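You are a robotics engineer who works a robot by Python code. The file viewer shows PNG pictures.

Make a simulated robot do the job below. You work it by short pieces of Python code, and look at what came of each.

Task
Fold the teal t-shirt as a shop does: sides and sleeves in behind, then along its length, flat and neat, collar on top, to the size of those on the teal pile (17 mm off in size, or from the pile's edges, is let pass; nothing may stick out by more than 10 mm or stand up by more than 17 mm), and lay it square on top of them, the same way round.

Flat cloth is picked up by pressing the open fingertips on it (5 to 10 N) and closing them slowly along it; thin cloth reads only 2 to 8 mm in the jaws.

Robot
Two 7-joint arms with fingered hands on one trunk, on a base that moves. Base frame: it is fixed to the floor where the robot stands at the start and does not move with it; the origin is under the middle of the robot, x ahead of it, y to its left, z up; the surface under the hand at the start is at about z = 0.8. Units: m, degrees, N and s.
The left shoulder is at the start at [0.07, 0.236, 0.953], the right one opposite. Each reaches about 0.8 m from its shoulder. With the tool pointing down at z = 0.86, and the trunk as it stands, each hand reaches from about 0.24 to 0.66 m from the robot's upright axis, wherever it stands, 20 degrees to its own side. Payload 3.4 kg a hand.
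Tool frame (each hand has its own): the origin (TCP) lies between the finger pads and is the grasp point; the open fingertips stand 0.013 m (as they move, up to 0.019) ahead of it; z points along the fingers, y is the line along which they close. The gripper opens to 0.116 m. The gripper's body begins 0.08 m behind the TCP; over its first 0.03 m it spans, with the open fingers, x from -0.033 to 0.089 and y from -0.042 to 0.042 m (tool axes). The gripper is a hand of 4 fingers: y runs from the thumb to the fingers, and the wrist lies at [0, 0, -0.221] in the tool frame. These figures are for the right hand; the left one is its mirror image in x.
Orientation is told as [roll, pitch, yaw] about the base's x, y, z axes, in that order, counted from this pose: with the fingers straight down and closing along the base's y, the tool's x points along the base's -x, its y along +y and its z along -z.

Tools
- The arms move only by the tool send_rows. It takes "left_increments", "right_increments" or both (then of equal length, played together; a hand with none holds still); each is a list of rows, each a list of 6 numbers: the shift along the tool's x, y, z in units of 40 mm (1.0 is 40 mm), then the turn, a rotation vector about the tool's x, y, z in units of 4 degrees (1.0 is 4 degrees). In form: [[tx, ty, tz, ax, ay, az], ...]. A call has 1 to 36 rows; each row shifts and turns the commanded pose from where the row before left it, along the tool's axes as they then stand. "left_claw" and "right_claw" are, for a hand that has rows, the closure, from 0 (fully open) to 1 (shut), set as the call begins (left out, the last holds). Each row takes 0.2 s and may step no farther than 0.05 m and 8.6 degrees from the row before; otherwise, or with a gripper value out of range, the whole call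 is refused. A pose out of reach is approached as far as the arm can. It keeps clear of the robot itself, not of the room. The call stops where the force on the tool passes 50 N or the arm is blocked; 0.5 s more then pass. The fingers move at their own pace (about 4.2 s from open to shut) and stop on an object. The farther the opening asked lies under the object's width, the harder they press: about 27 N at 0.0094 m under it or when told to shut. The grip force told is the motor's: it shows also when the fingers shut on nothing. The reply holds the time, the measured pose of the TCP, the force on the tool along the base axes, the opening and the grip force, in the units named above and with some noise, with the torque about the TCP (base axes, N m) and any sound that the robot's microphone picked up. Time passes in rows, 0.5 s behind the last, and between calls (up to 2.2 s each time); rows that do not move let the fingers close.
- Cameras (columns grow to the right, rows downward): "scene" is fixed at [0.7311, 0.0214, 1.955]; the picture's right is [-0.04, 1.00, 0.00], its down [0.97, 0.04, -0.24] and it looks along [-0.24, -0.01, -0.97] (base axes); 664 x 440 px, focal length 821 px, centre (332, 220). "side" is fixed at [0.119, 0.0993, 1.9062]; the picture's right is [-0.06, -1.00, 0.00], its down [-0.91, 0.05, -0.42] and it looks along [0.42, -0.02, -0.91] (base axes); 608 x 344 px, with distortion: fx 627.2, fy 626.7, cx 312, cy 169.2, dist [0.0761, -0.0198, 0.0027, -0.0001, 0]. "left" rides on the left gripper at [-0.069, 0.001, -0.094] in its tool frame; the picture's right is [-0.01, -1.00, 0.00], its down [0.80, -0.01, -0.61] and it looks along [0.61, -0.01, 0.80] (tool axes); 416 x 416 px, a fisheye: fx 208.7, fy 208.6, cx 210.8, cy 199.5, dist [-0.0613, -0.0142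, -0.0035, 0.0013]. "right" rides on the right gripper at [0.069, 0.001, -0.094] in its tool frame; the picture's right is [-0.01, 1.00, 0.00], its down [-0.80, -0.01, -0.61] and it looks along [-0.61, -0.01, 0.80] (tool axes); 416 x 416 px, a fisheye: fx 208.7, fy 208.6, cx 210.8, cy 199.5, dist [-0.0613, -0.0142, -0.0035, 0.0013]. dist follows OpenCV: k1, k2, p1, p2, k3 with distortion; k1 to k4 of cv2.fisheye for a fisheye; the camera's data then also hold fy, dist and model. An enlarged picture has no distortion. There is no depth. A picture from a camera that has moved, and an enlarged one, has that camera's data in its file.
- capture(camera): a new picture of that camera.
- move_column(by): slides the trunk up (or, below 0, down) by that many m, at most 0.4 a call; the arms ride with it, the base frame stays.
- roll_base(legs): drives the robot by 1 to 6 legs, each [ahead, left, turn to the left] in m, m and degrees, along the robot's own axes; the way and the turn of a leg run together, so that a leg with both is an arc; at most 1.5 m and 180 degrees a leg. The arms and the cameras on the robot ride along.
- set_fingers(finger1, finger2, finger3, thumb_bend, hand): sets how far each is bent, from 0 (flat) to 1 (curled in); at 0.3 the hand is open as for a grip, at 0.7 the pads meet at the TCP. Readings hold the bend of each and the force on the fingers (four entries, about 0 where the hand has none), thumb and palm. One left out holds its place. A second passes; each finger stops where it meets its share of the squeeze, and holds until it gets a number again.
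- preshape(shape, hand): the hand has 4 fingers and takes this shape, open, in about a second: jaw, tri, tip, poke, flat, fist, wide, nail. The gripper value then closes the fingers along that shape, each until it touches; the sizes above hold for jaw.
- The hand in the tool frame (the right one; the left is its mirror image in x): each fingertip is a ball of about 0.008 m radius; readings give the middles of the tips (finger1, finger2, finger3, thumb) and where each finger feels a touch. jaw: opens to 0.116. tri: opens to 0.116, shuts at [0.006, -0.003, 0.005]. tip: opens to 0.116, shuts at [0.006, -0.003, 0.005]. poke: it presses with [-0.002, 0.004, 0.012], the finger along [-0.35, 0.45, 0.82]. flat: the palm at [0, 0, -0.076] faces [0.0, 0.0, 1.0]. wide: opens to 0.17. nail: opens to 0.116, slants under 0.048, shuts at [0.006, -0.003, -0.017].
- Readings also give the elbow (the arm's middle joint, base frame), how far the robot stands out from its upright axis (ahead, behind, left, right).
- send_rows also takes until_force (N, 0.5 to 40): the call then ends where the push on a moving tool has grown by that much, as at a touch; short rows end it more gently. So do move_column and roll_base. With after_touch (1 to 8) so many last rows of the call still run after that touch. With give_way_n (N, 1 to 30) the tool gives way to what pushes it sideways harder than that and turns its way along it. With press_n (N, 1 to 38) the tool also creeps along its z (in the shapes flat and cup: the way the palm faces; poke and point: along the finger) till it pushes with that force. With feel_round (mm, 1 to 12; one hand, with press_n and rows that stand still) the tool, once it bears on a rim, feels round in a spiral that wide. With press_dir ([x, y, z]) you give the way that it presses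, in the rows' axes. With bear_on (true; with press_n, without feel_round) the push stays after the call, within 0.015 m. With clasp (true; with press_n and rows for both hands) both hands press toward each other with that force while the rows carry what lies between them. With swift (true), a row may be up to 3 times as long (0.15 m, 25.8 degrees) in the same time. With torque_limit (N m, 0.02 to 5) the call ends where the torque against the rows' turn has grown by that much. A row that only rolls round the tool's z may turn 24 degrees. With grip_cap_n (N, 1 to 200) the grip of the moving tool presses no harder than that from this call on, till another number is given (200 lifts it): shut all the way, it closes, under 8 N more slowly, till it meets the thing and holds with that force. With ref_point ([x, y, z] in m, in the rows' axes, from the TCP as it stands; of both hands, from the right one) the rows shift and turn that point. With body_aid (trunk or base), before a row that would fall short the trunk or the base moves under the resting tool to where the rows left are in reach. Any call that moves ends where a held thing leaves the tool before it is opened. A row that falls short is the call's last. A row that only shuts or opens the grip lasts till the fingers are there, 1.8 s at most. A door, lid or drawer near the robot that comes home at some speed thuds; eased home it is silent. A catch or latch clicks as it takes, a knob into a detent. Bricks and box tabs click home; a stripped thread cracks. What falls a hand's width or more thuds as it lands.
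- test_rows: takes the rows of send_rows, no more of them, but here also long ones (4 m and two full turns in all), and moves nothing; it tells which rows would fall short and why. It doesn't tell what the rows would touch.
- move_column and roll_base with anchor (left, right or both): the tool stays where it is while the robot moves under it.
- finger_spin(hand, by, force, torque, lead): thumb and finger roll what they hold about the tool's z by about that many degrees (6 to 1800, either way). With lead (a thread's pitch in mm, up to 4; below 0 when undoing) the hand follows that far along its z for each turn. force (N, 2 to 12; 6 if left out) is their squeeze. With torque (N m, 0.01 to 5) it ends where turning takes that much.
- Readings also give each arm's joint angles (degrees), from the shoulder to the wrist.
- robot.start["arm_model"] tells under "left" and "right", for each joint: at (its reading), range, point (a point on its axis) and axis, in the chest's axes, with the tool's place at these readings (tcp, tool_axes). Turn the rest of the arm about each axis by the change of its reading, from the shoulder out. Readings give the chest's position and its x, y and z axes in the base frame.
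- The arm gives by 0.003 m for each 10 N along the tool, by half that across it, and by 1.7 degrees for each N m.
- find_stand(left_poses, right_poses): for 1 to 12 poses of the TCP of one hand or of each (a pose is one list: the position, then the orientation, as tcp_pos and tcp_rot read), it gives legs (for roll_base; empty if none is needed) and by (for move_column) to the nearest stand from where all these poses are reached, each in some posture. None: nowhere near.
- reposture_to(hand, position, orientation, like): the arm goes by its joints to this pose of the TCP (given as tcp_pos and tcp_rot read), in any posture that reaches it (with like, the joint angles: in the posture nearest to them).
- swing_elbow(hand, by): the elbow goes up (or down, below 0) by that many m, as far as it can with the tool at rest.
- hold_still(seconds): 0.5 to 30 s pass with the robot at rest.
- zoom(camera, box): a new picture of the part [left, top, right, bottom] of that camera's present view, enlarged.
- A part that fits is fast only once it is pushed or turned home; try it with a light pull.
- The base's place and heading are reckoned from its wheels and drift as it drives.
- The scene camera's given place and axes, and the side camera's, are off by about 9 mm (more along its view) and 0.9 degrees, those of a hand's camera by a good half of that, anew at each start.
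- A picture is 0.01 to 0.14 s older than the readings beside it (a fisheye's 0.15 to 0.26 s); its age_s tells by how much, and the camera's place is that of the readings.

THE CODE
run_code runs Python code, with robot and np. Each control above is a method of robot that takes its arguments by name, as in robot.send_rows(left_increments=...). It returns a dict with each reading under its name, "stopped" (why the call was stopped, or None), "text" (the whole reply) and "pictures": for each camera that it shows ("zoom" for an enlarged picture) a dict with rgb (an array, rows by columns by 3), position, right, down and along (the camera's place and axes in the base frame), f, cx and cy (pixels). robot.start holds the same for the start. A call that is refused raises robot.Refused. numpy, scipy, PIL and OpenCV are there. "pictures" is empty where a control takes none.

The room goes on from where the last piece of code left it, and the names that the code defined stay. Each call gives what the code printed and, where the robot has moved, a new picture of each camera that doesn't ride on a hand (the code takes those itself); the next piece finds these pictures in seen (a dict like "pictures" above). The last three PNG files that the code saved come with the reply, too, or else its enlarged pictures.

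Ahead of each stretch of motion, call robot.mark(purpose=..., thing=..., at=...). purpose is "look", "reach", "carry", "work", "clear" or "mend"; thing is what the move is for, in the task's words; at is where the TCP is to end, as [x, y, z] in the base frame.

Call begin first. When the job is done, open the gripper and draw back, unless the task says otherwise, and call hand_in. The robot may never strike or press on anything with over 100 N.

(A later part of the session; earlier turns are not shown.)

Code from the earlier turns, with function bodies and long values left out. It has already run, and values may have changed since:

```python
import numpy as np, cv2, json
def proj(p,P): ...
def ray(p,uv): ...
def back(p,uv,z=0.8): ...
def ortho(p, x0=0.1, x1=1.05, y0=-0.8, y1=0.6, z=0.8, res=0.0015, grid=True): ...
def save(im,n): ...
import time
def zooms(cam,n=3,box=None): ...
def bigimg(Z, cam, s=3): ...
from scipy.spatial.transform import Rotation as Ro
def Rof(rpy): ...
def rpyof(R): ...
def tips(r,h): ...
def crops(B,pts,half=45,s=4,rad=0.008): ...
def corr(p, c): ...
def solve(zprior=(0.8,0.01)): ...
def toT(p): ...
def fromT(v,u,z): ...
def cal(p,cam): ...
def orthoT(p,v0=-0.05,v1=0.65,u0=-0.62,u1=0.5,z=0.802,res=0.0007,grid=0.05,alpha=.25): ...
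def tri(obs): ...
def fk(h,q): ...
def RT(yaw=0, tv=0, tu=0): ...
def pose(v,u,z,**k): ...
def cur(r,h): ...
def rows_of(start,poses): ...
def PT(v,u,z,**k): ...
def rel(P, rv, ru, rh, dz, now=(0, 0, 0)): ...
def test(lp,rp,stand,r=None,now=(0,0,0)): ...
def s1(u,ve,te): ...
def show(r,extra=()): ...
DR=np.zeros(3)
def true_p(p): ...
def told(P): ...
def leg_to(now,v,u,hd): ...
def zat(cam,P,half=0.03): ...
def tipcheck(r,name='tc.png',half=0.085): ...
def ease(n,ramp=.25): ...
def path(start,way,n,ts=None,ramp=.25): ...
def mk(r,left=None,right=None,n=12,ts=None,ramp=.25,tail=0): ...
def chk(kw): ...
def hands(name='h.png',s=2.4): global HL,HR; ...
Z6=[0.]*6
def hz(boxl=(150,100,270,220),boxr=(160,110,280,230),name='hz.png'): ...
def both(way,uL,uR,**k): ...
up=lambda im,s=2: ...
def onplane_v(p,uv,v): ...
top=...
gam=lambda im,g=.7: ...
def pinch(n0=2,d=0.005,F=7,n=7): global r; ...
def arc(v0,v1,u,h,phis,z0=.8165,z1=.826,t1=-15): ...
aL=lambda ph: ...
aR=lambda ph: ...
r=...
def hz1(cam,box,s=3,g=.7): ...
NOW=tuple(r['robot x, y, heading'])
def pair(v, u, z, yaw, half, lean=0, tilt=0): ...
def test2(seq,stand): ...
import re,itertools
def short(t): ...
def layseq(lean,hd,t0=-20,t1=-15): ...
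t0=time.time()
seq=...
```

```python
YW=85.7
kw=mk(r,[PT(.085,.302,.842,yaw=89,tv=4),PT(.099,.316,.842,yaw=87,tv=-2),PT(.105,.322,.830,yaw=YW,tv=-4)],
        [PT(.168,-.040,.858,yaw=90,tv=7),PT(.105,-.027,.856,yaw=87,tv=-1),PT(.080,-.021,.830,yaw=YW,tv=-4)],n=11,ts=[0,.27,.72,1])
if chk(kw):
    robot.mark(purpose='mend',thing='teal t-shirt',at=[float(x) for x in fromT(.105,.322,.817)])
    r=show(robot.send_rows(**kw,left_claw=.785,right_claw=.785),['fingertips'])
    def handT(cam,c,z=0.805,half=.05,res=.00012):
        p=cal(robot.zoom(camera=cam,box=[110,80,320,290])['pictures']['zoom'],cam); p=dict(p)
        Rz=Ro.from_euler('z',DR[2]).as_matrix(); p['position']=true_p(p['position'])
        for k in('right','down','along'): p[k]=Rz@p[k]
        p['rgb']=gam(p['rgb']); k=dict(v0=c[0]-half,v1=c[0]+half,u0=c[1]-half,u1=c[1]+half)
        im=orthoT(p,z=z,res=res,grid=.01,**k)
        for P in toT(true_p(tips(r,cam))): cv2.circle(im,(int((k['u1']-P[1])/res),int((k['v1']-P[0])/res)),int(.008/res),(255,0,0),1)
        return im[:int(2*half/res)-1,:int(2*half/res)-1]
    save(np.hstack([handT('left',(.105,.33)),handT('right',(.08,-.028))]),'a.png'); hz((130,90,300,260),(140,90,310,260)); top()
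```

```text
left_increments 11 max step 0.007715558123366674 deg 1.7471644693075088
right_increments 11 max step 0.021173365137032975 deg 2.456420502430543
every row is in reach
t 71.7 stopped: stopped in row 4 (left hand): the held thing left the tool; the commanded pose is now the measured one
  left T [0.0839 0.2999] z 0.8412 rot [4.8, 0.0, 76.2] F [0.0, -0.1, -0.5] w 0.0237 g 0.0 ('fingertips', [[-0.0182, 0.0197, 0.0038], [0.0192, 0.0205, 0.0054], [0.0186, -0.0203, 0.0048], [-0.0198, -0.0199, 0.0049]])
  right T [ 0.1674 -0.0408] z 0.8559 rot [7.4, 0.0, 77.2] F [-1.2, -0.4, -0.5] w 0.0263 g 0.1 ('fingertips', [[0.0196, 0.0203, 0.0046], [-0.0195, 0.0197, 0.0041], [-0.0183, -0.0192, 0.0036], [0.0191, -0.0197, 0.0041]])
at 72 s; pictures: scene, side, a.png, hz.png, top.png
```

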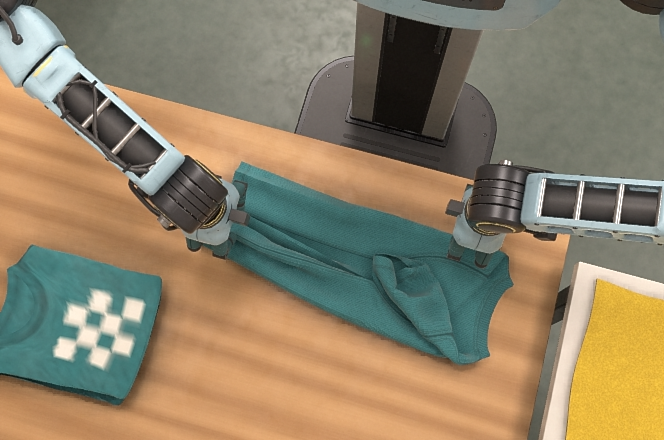

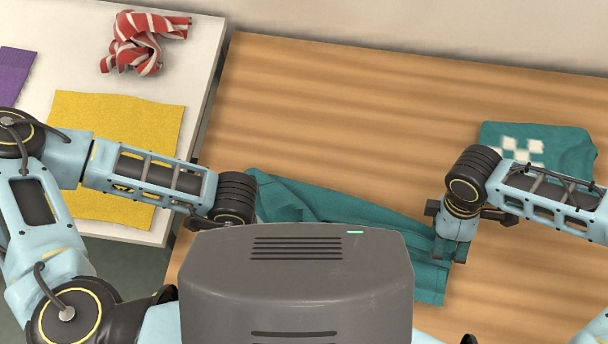

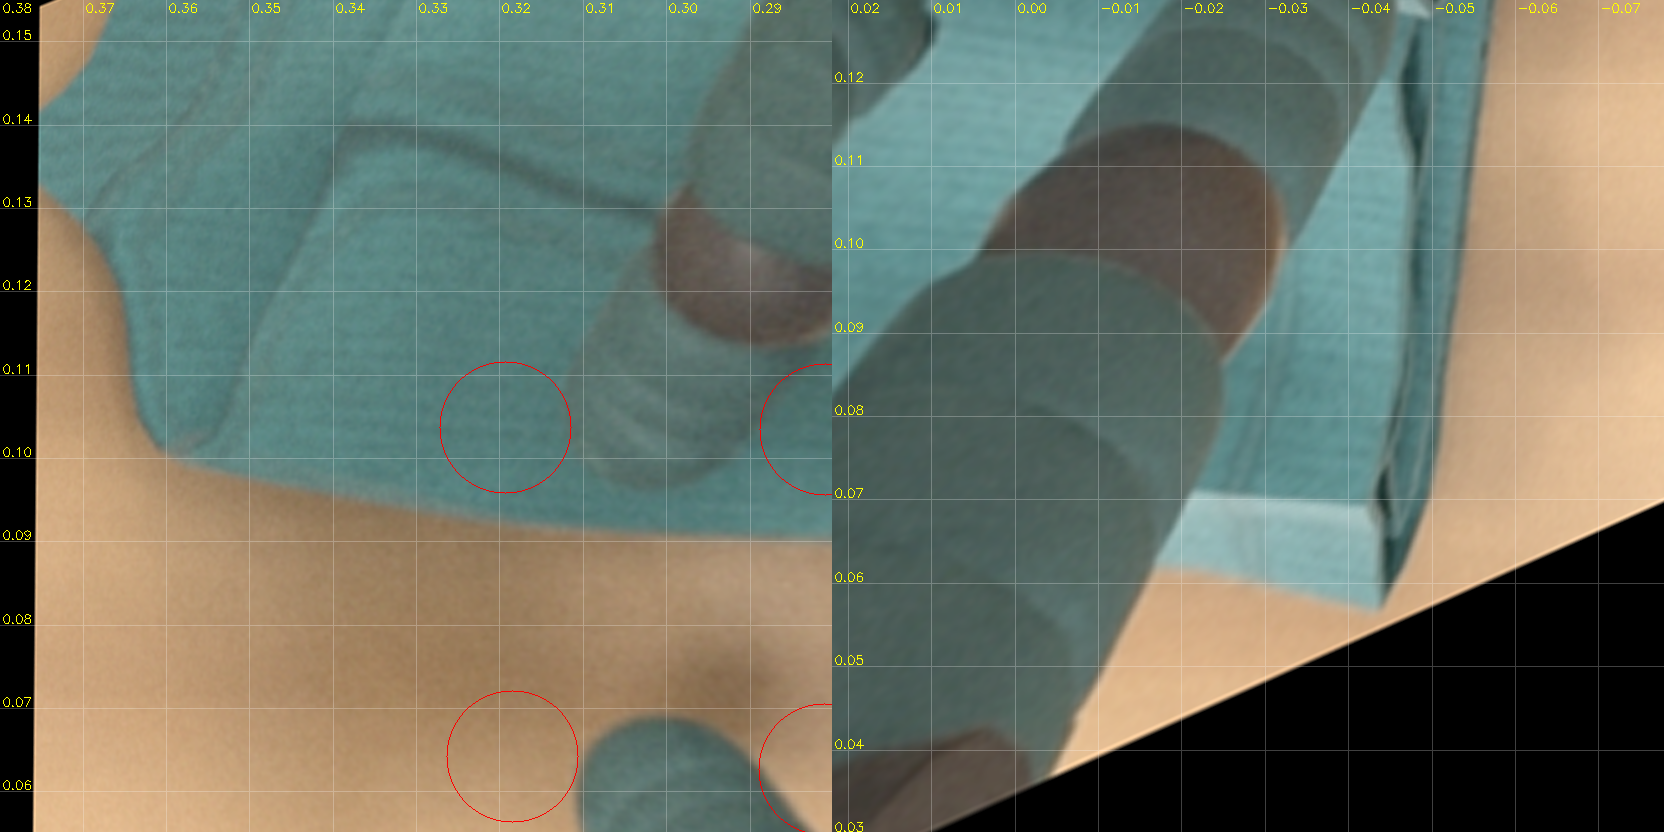

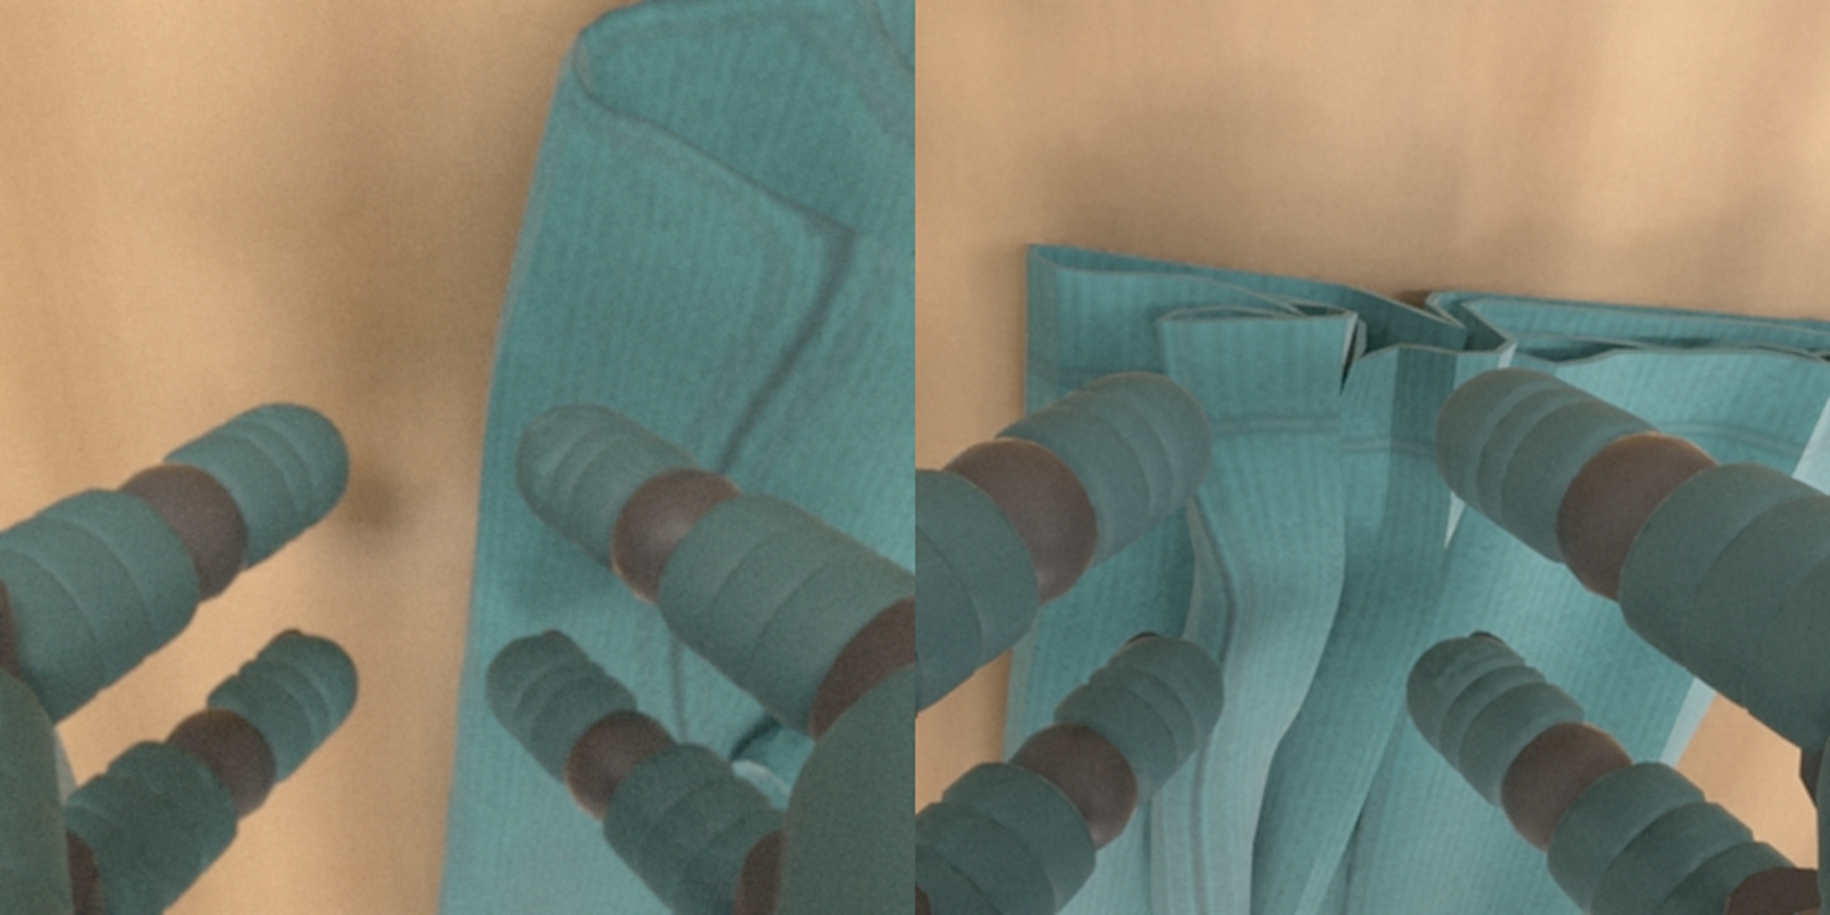

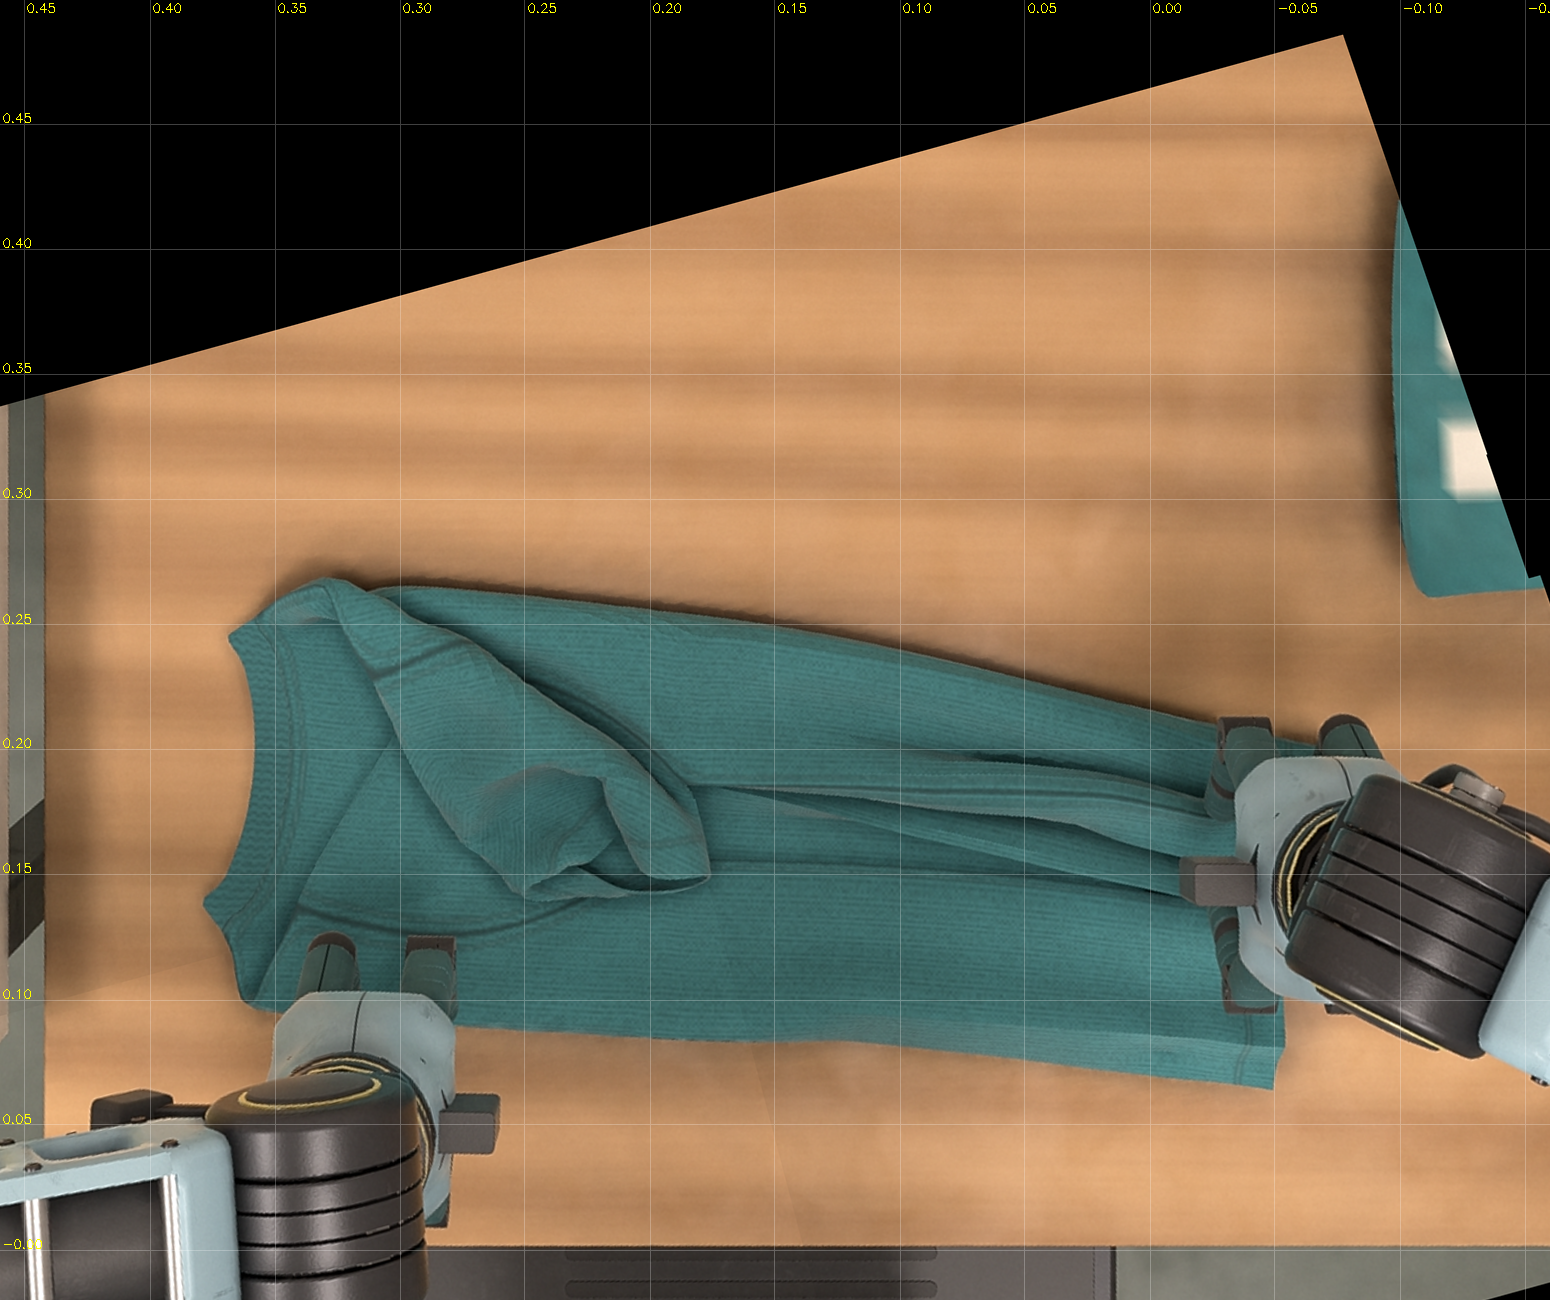

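```python
kw=mk(r,[PT(.098,.315,.841,yaw=87,tv=-1),PT(.105,.322,.828,yaw=YW,tv=-4)],
        [PT(.105,-.026,.853,yaw=87,tv=-1),PT(.080,-.019,.830,yaw=YW,tv=-4)],n=8,ts=[0,.62,1])
if chk(kw):
    r=show(robot.send_rows(**kw),['fingertips'])
    save(np.hstack([handT('left',(.105,.33)),handT('right',(.08,-.028))]),'a.png'); hz((130,90,300,260),(140,90,310,260))
```

```text
left_increments 8 max step 0.00679628640801802 deg 1.5857183625457782
right_increments 8 max step 0.016948253011480566 deg 2.377775535541501
every row is in reach
t 74.3 stopped: None
  left T [0.1055 0.3219] z 0.8278 rot [-3.8, -0.1, 73.1] F [-0.4, 0.1, 0.7] w 0.0241 g 0.2 ('fingertips', [[-0.0182, 0.0197, 0.0038], [0.0192, 0.0205, 0.0054], [0.0186, -0.0203, 0.0048], [-0.0198, -0.0199, 0.0049]])
  right T [ 0.0798 -0.0192] z 0.8304 rot [-4.1, -0.3, 73.1] F [0.7, -0.2, 0.4] w 0.0263 g 0.1 ('fingertips', [[0.019, 0.021, 0.0043], [-0.0195, 0.0197, 0.0041], [-0.0183, -0.0192, 0.0036], [0.0191, -0.0197, 0.0041]])
at 74 s; pictures: scene, side, a.png, hz.png
```

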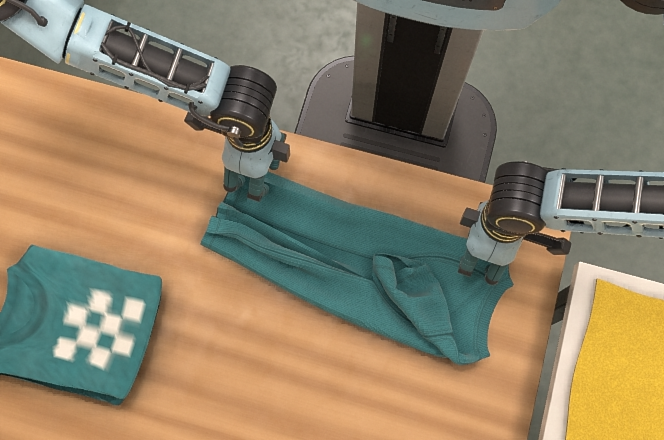

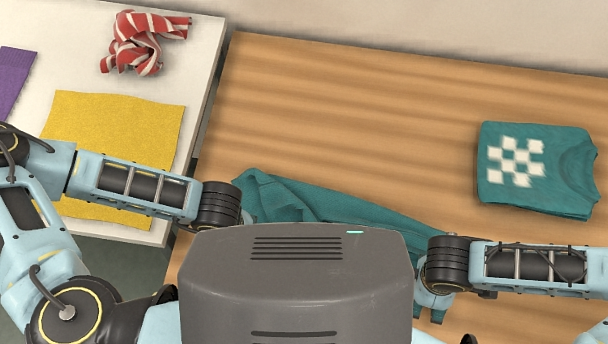

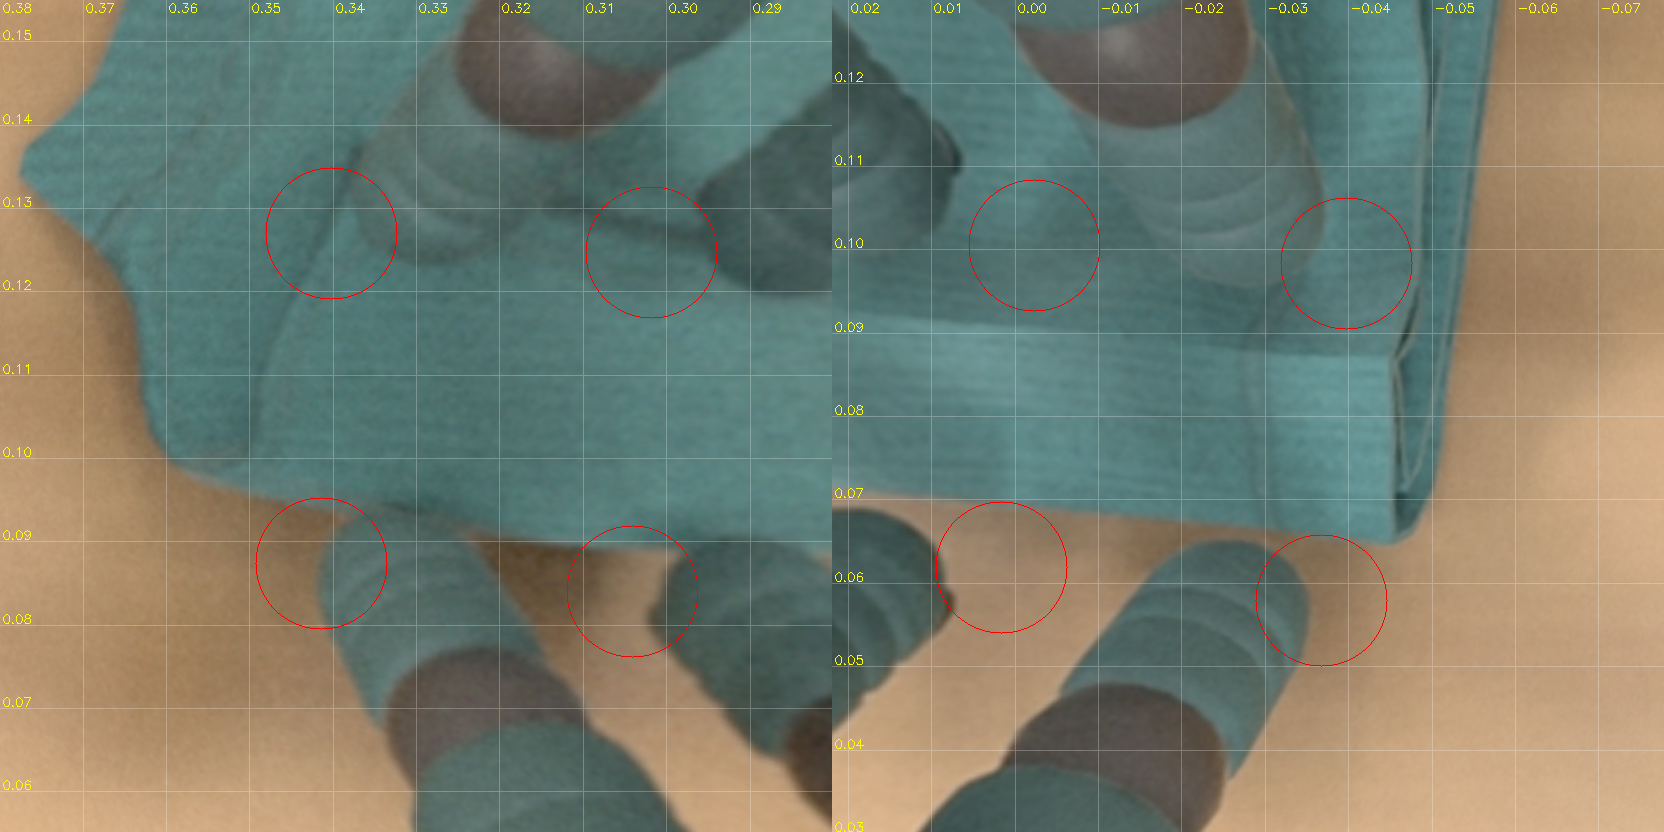

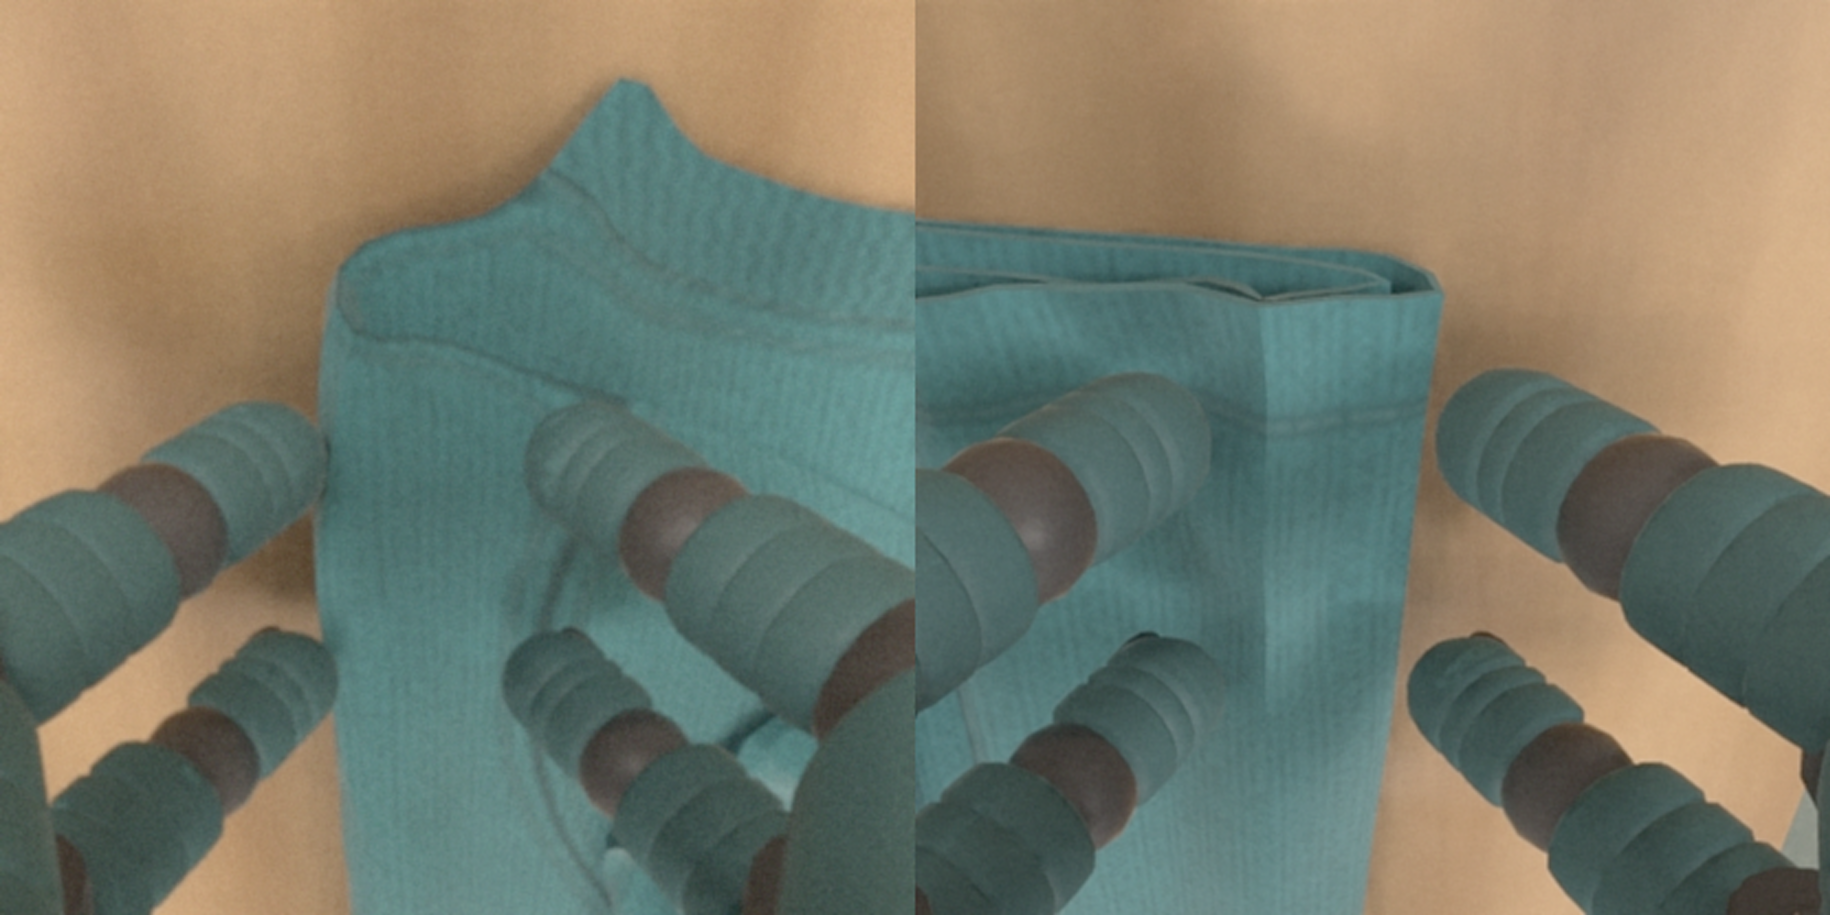

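```python
kw=mk(r,[PT(.1028,.320,.819,yaw=YW,tv=-4)],[PT(.0795,-.019,.819,yaw=YW,tv=-4)],n=3,tail=4)
r=show(robot.send_rows(**kw,press_n=6))
if all(3.5<r[h+'_contact_force'][2]<13 for h in('left','right')):
    r=show(robot.send_rows(left_increments=[Z6]*7,right_increments=[Z6]*7,press_n=6,left_claw=1,right_claw=1),['fingertips'])
hz((150,115,270,235),(160,110,280,230)); top()
```

```text
t 76.4 stopped: None
  left T [0.1021 0.3205] z 0.8155 rot [-4.2, -0.4, 72.6] F [0.6, 1.2, 5.8] w 0.0259 g 0.1
  right T [ 0.08   -0.0194] z 0.8161 rot [-4.3, -0.2, 72.6] F [0.0, -0.3, 8.0] w 0.0233 g 0.1
t 79.7 stopped: None
  left T [0.1027 0.3201] z 0.8169 rot [-4.3, -0.5, 72.7] F [1.0, -0.6, 5.2] w 0.0 g 27.4 ('fingertips', [[-0.0189, 0.0059, 0.0066], [0.0191, 0.0047, 0.0062], [0.0189, -0.0119, 0.0062], [-0.0194, -0.0104, 0.0049]])
  right T [ 0.0804 -0.0188] z 0.8175 rot [-4.2, -0.3, 72.5] F [0.3, -0.2, 6.5] w 0.0 g 27.4 ('fingertips', [[0.0186, 0.007, 0.0061], [-0.0189, 0.0047, 0.0056], [-0.0191, -0.0097, 0.006], [0.0188, -0.0102, 0.0048]])
at 80 s; pictures: scene, side, hz.png, top.png
```

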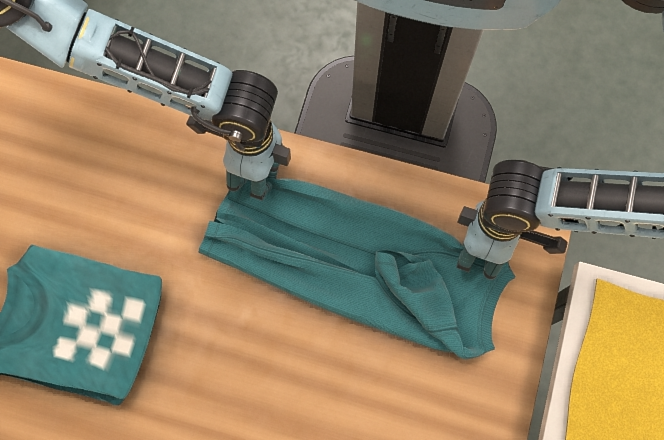

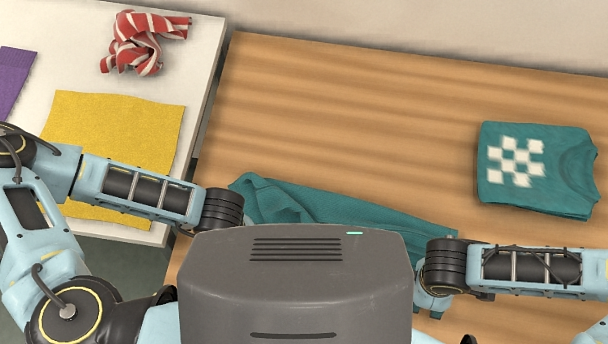

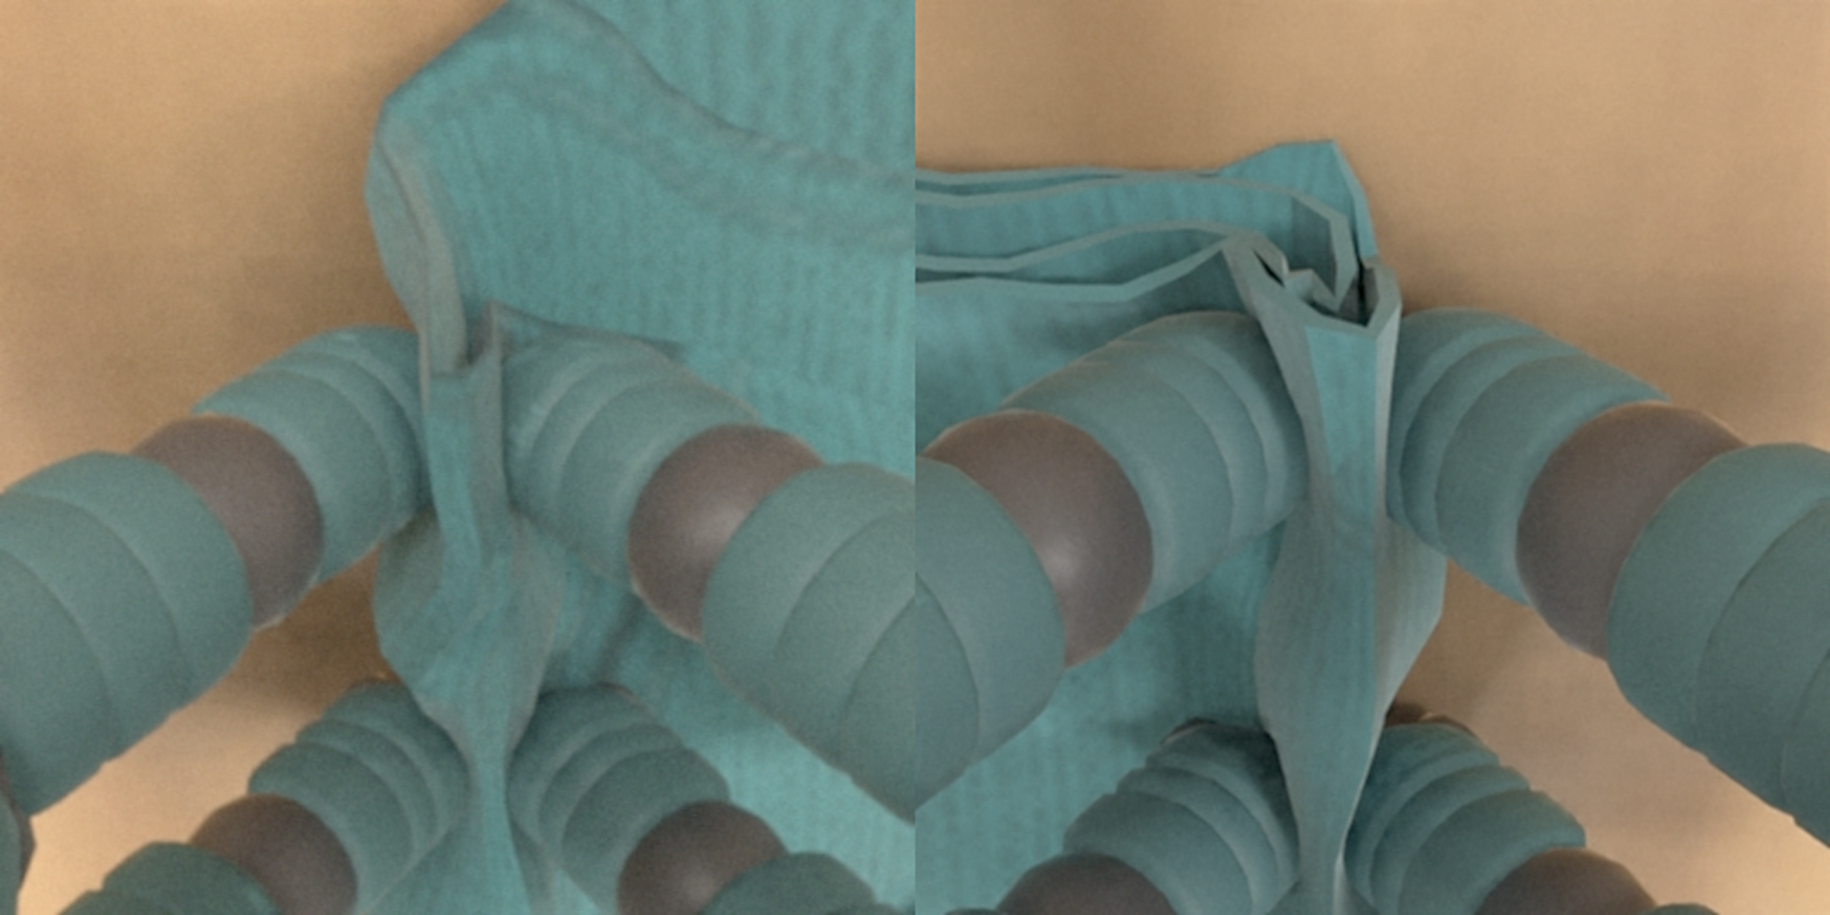

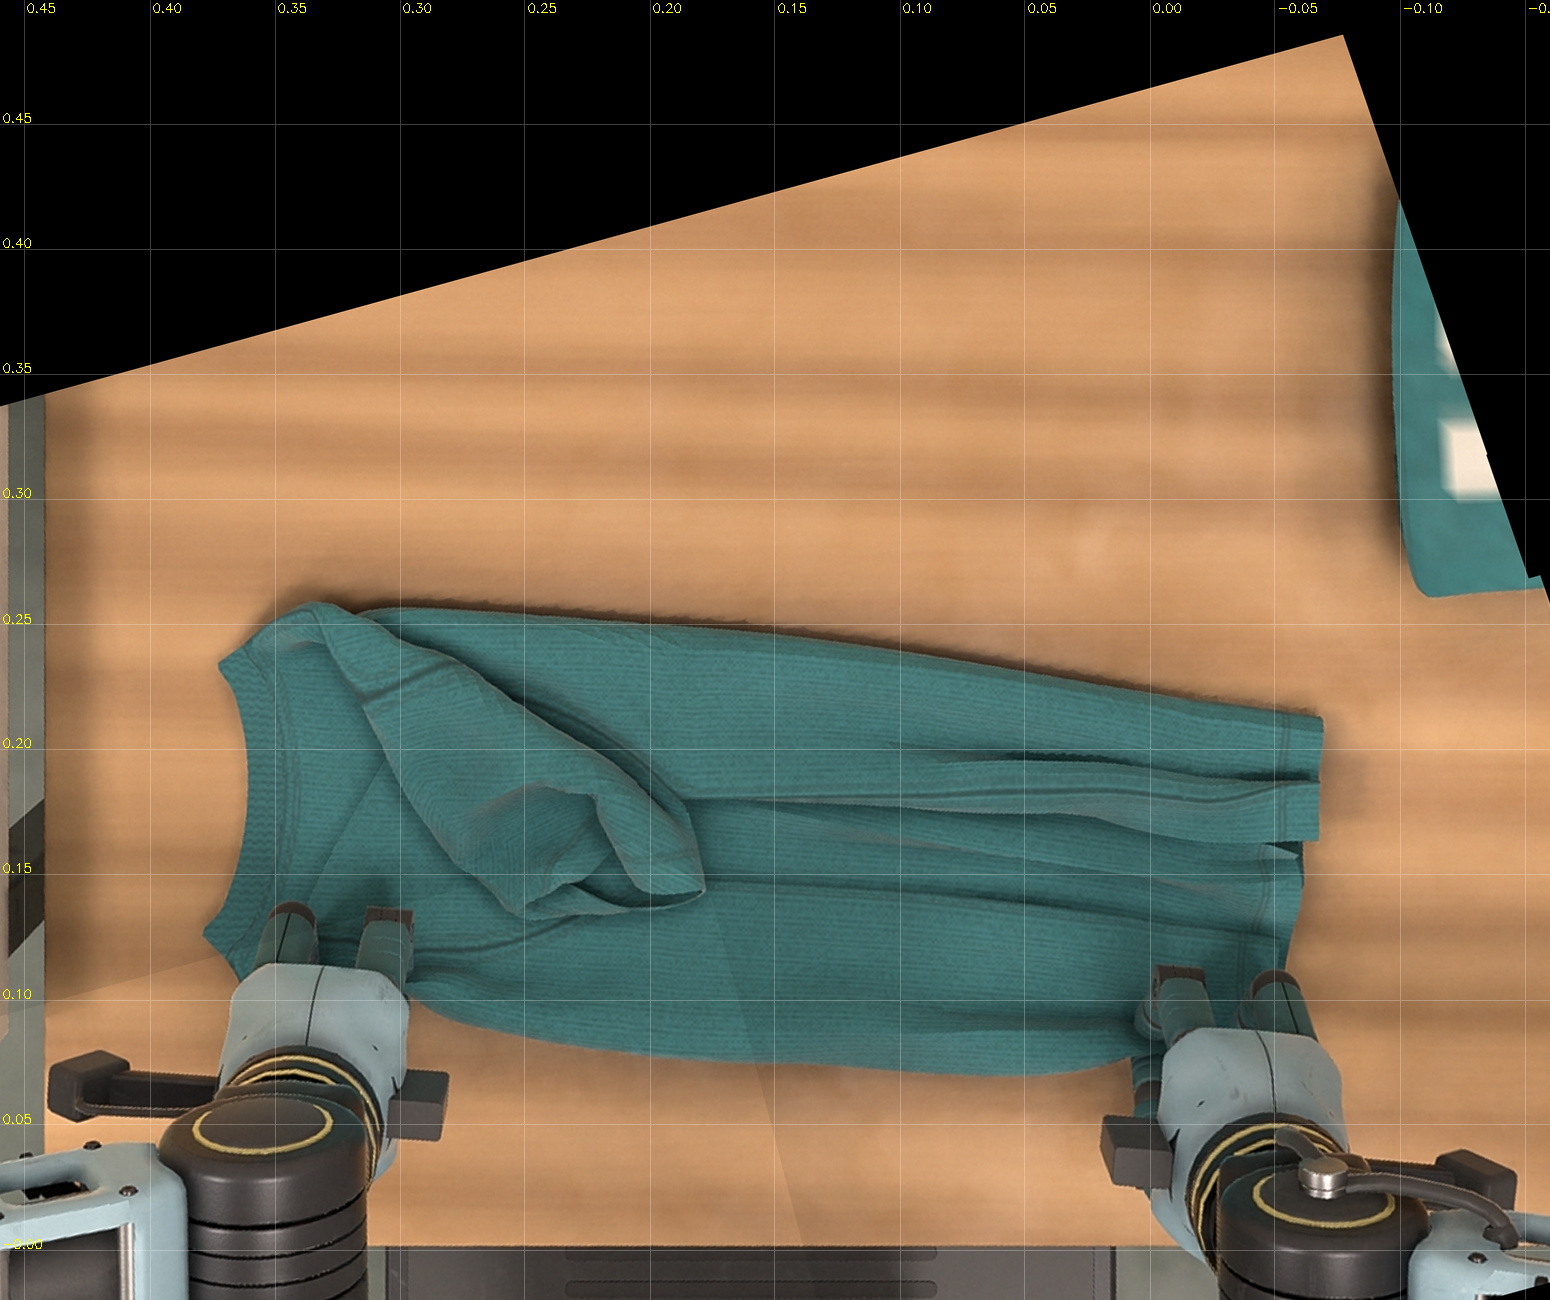

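```python
UL2,UR2=0.3245,-0.0205
kw=mk(r,[PT(.107,.322,.87,yaw=86.5,tv=-2),PT(.165,.324,1.02,yaw=88.5,tv=0),PT(.30,UL2,1.19,yaw=90,tv=0)],
        [PT(.088,-.020,.87,yaw=86.5,tv=-2),PT(.157,-.0205,1.02,yaw=88.5,tv=0),PT(.30,UR2,1.19,yaw=90,tv=0)],n=24)
if chk(kw):
    robot.mark(purpose='mend',thing='teal t-shirt',at=[float(x) for x in fromT(.30,UL2,1.19)])
    r=show(robot.send_rows(**kw),['joint angles'])
    hands(); save(up(gam(robot.zoom(camera='side',box=[150,20,530,235])['pictures']['zoom']['rgb'],.85),2.5),'a.png')
    hz((130,70,300,240),(140,70,310,240))
```

```text
left_increments 24 max step 0.023276415107599195 deg 0.7347881535649561
right_increments 24 max step 0.02372258578304021 deg 0.7372572900540535
every row is in reach
t 85.0 stopped: None
  left T [0.3013 0.3247] z 1.1876 rot [0.0, 0.0, 77.1] F [0.2, -0.1, -0.2] w 0.0 g 27.1 ('joint angles', [116.3, 36.7, -95.8, 83.1, -70.2, 102.3, 47.1])
  right T [ 0.3018 -0.0209] z 1.1871 rot [0.2, 0.0, 77.5] F [-0.5, 0.3, -0.5] w 0.0 g 27.5 ('joint angles', [109.9, 35.4, -86.7, 82.7, 104.7, -106.5, -130.1])
at 86 s; pictures: scene, side, h.png, a.png, hz.png
```

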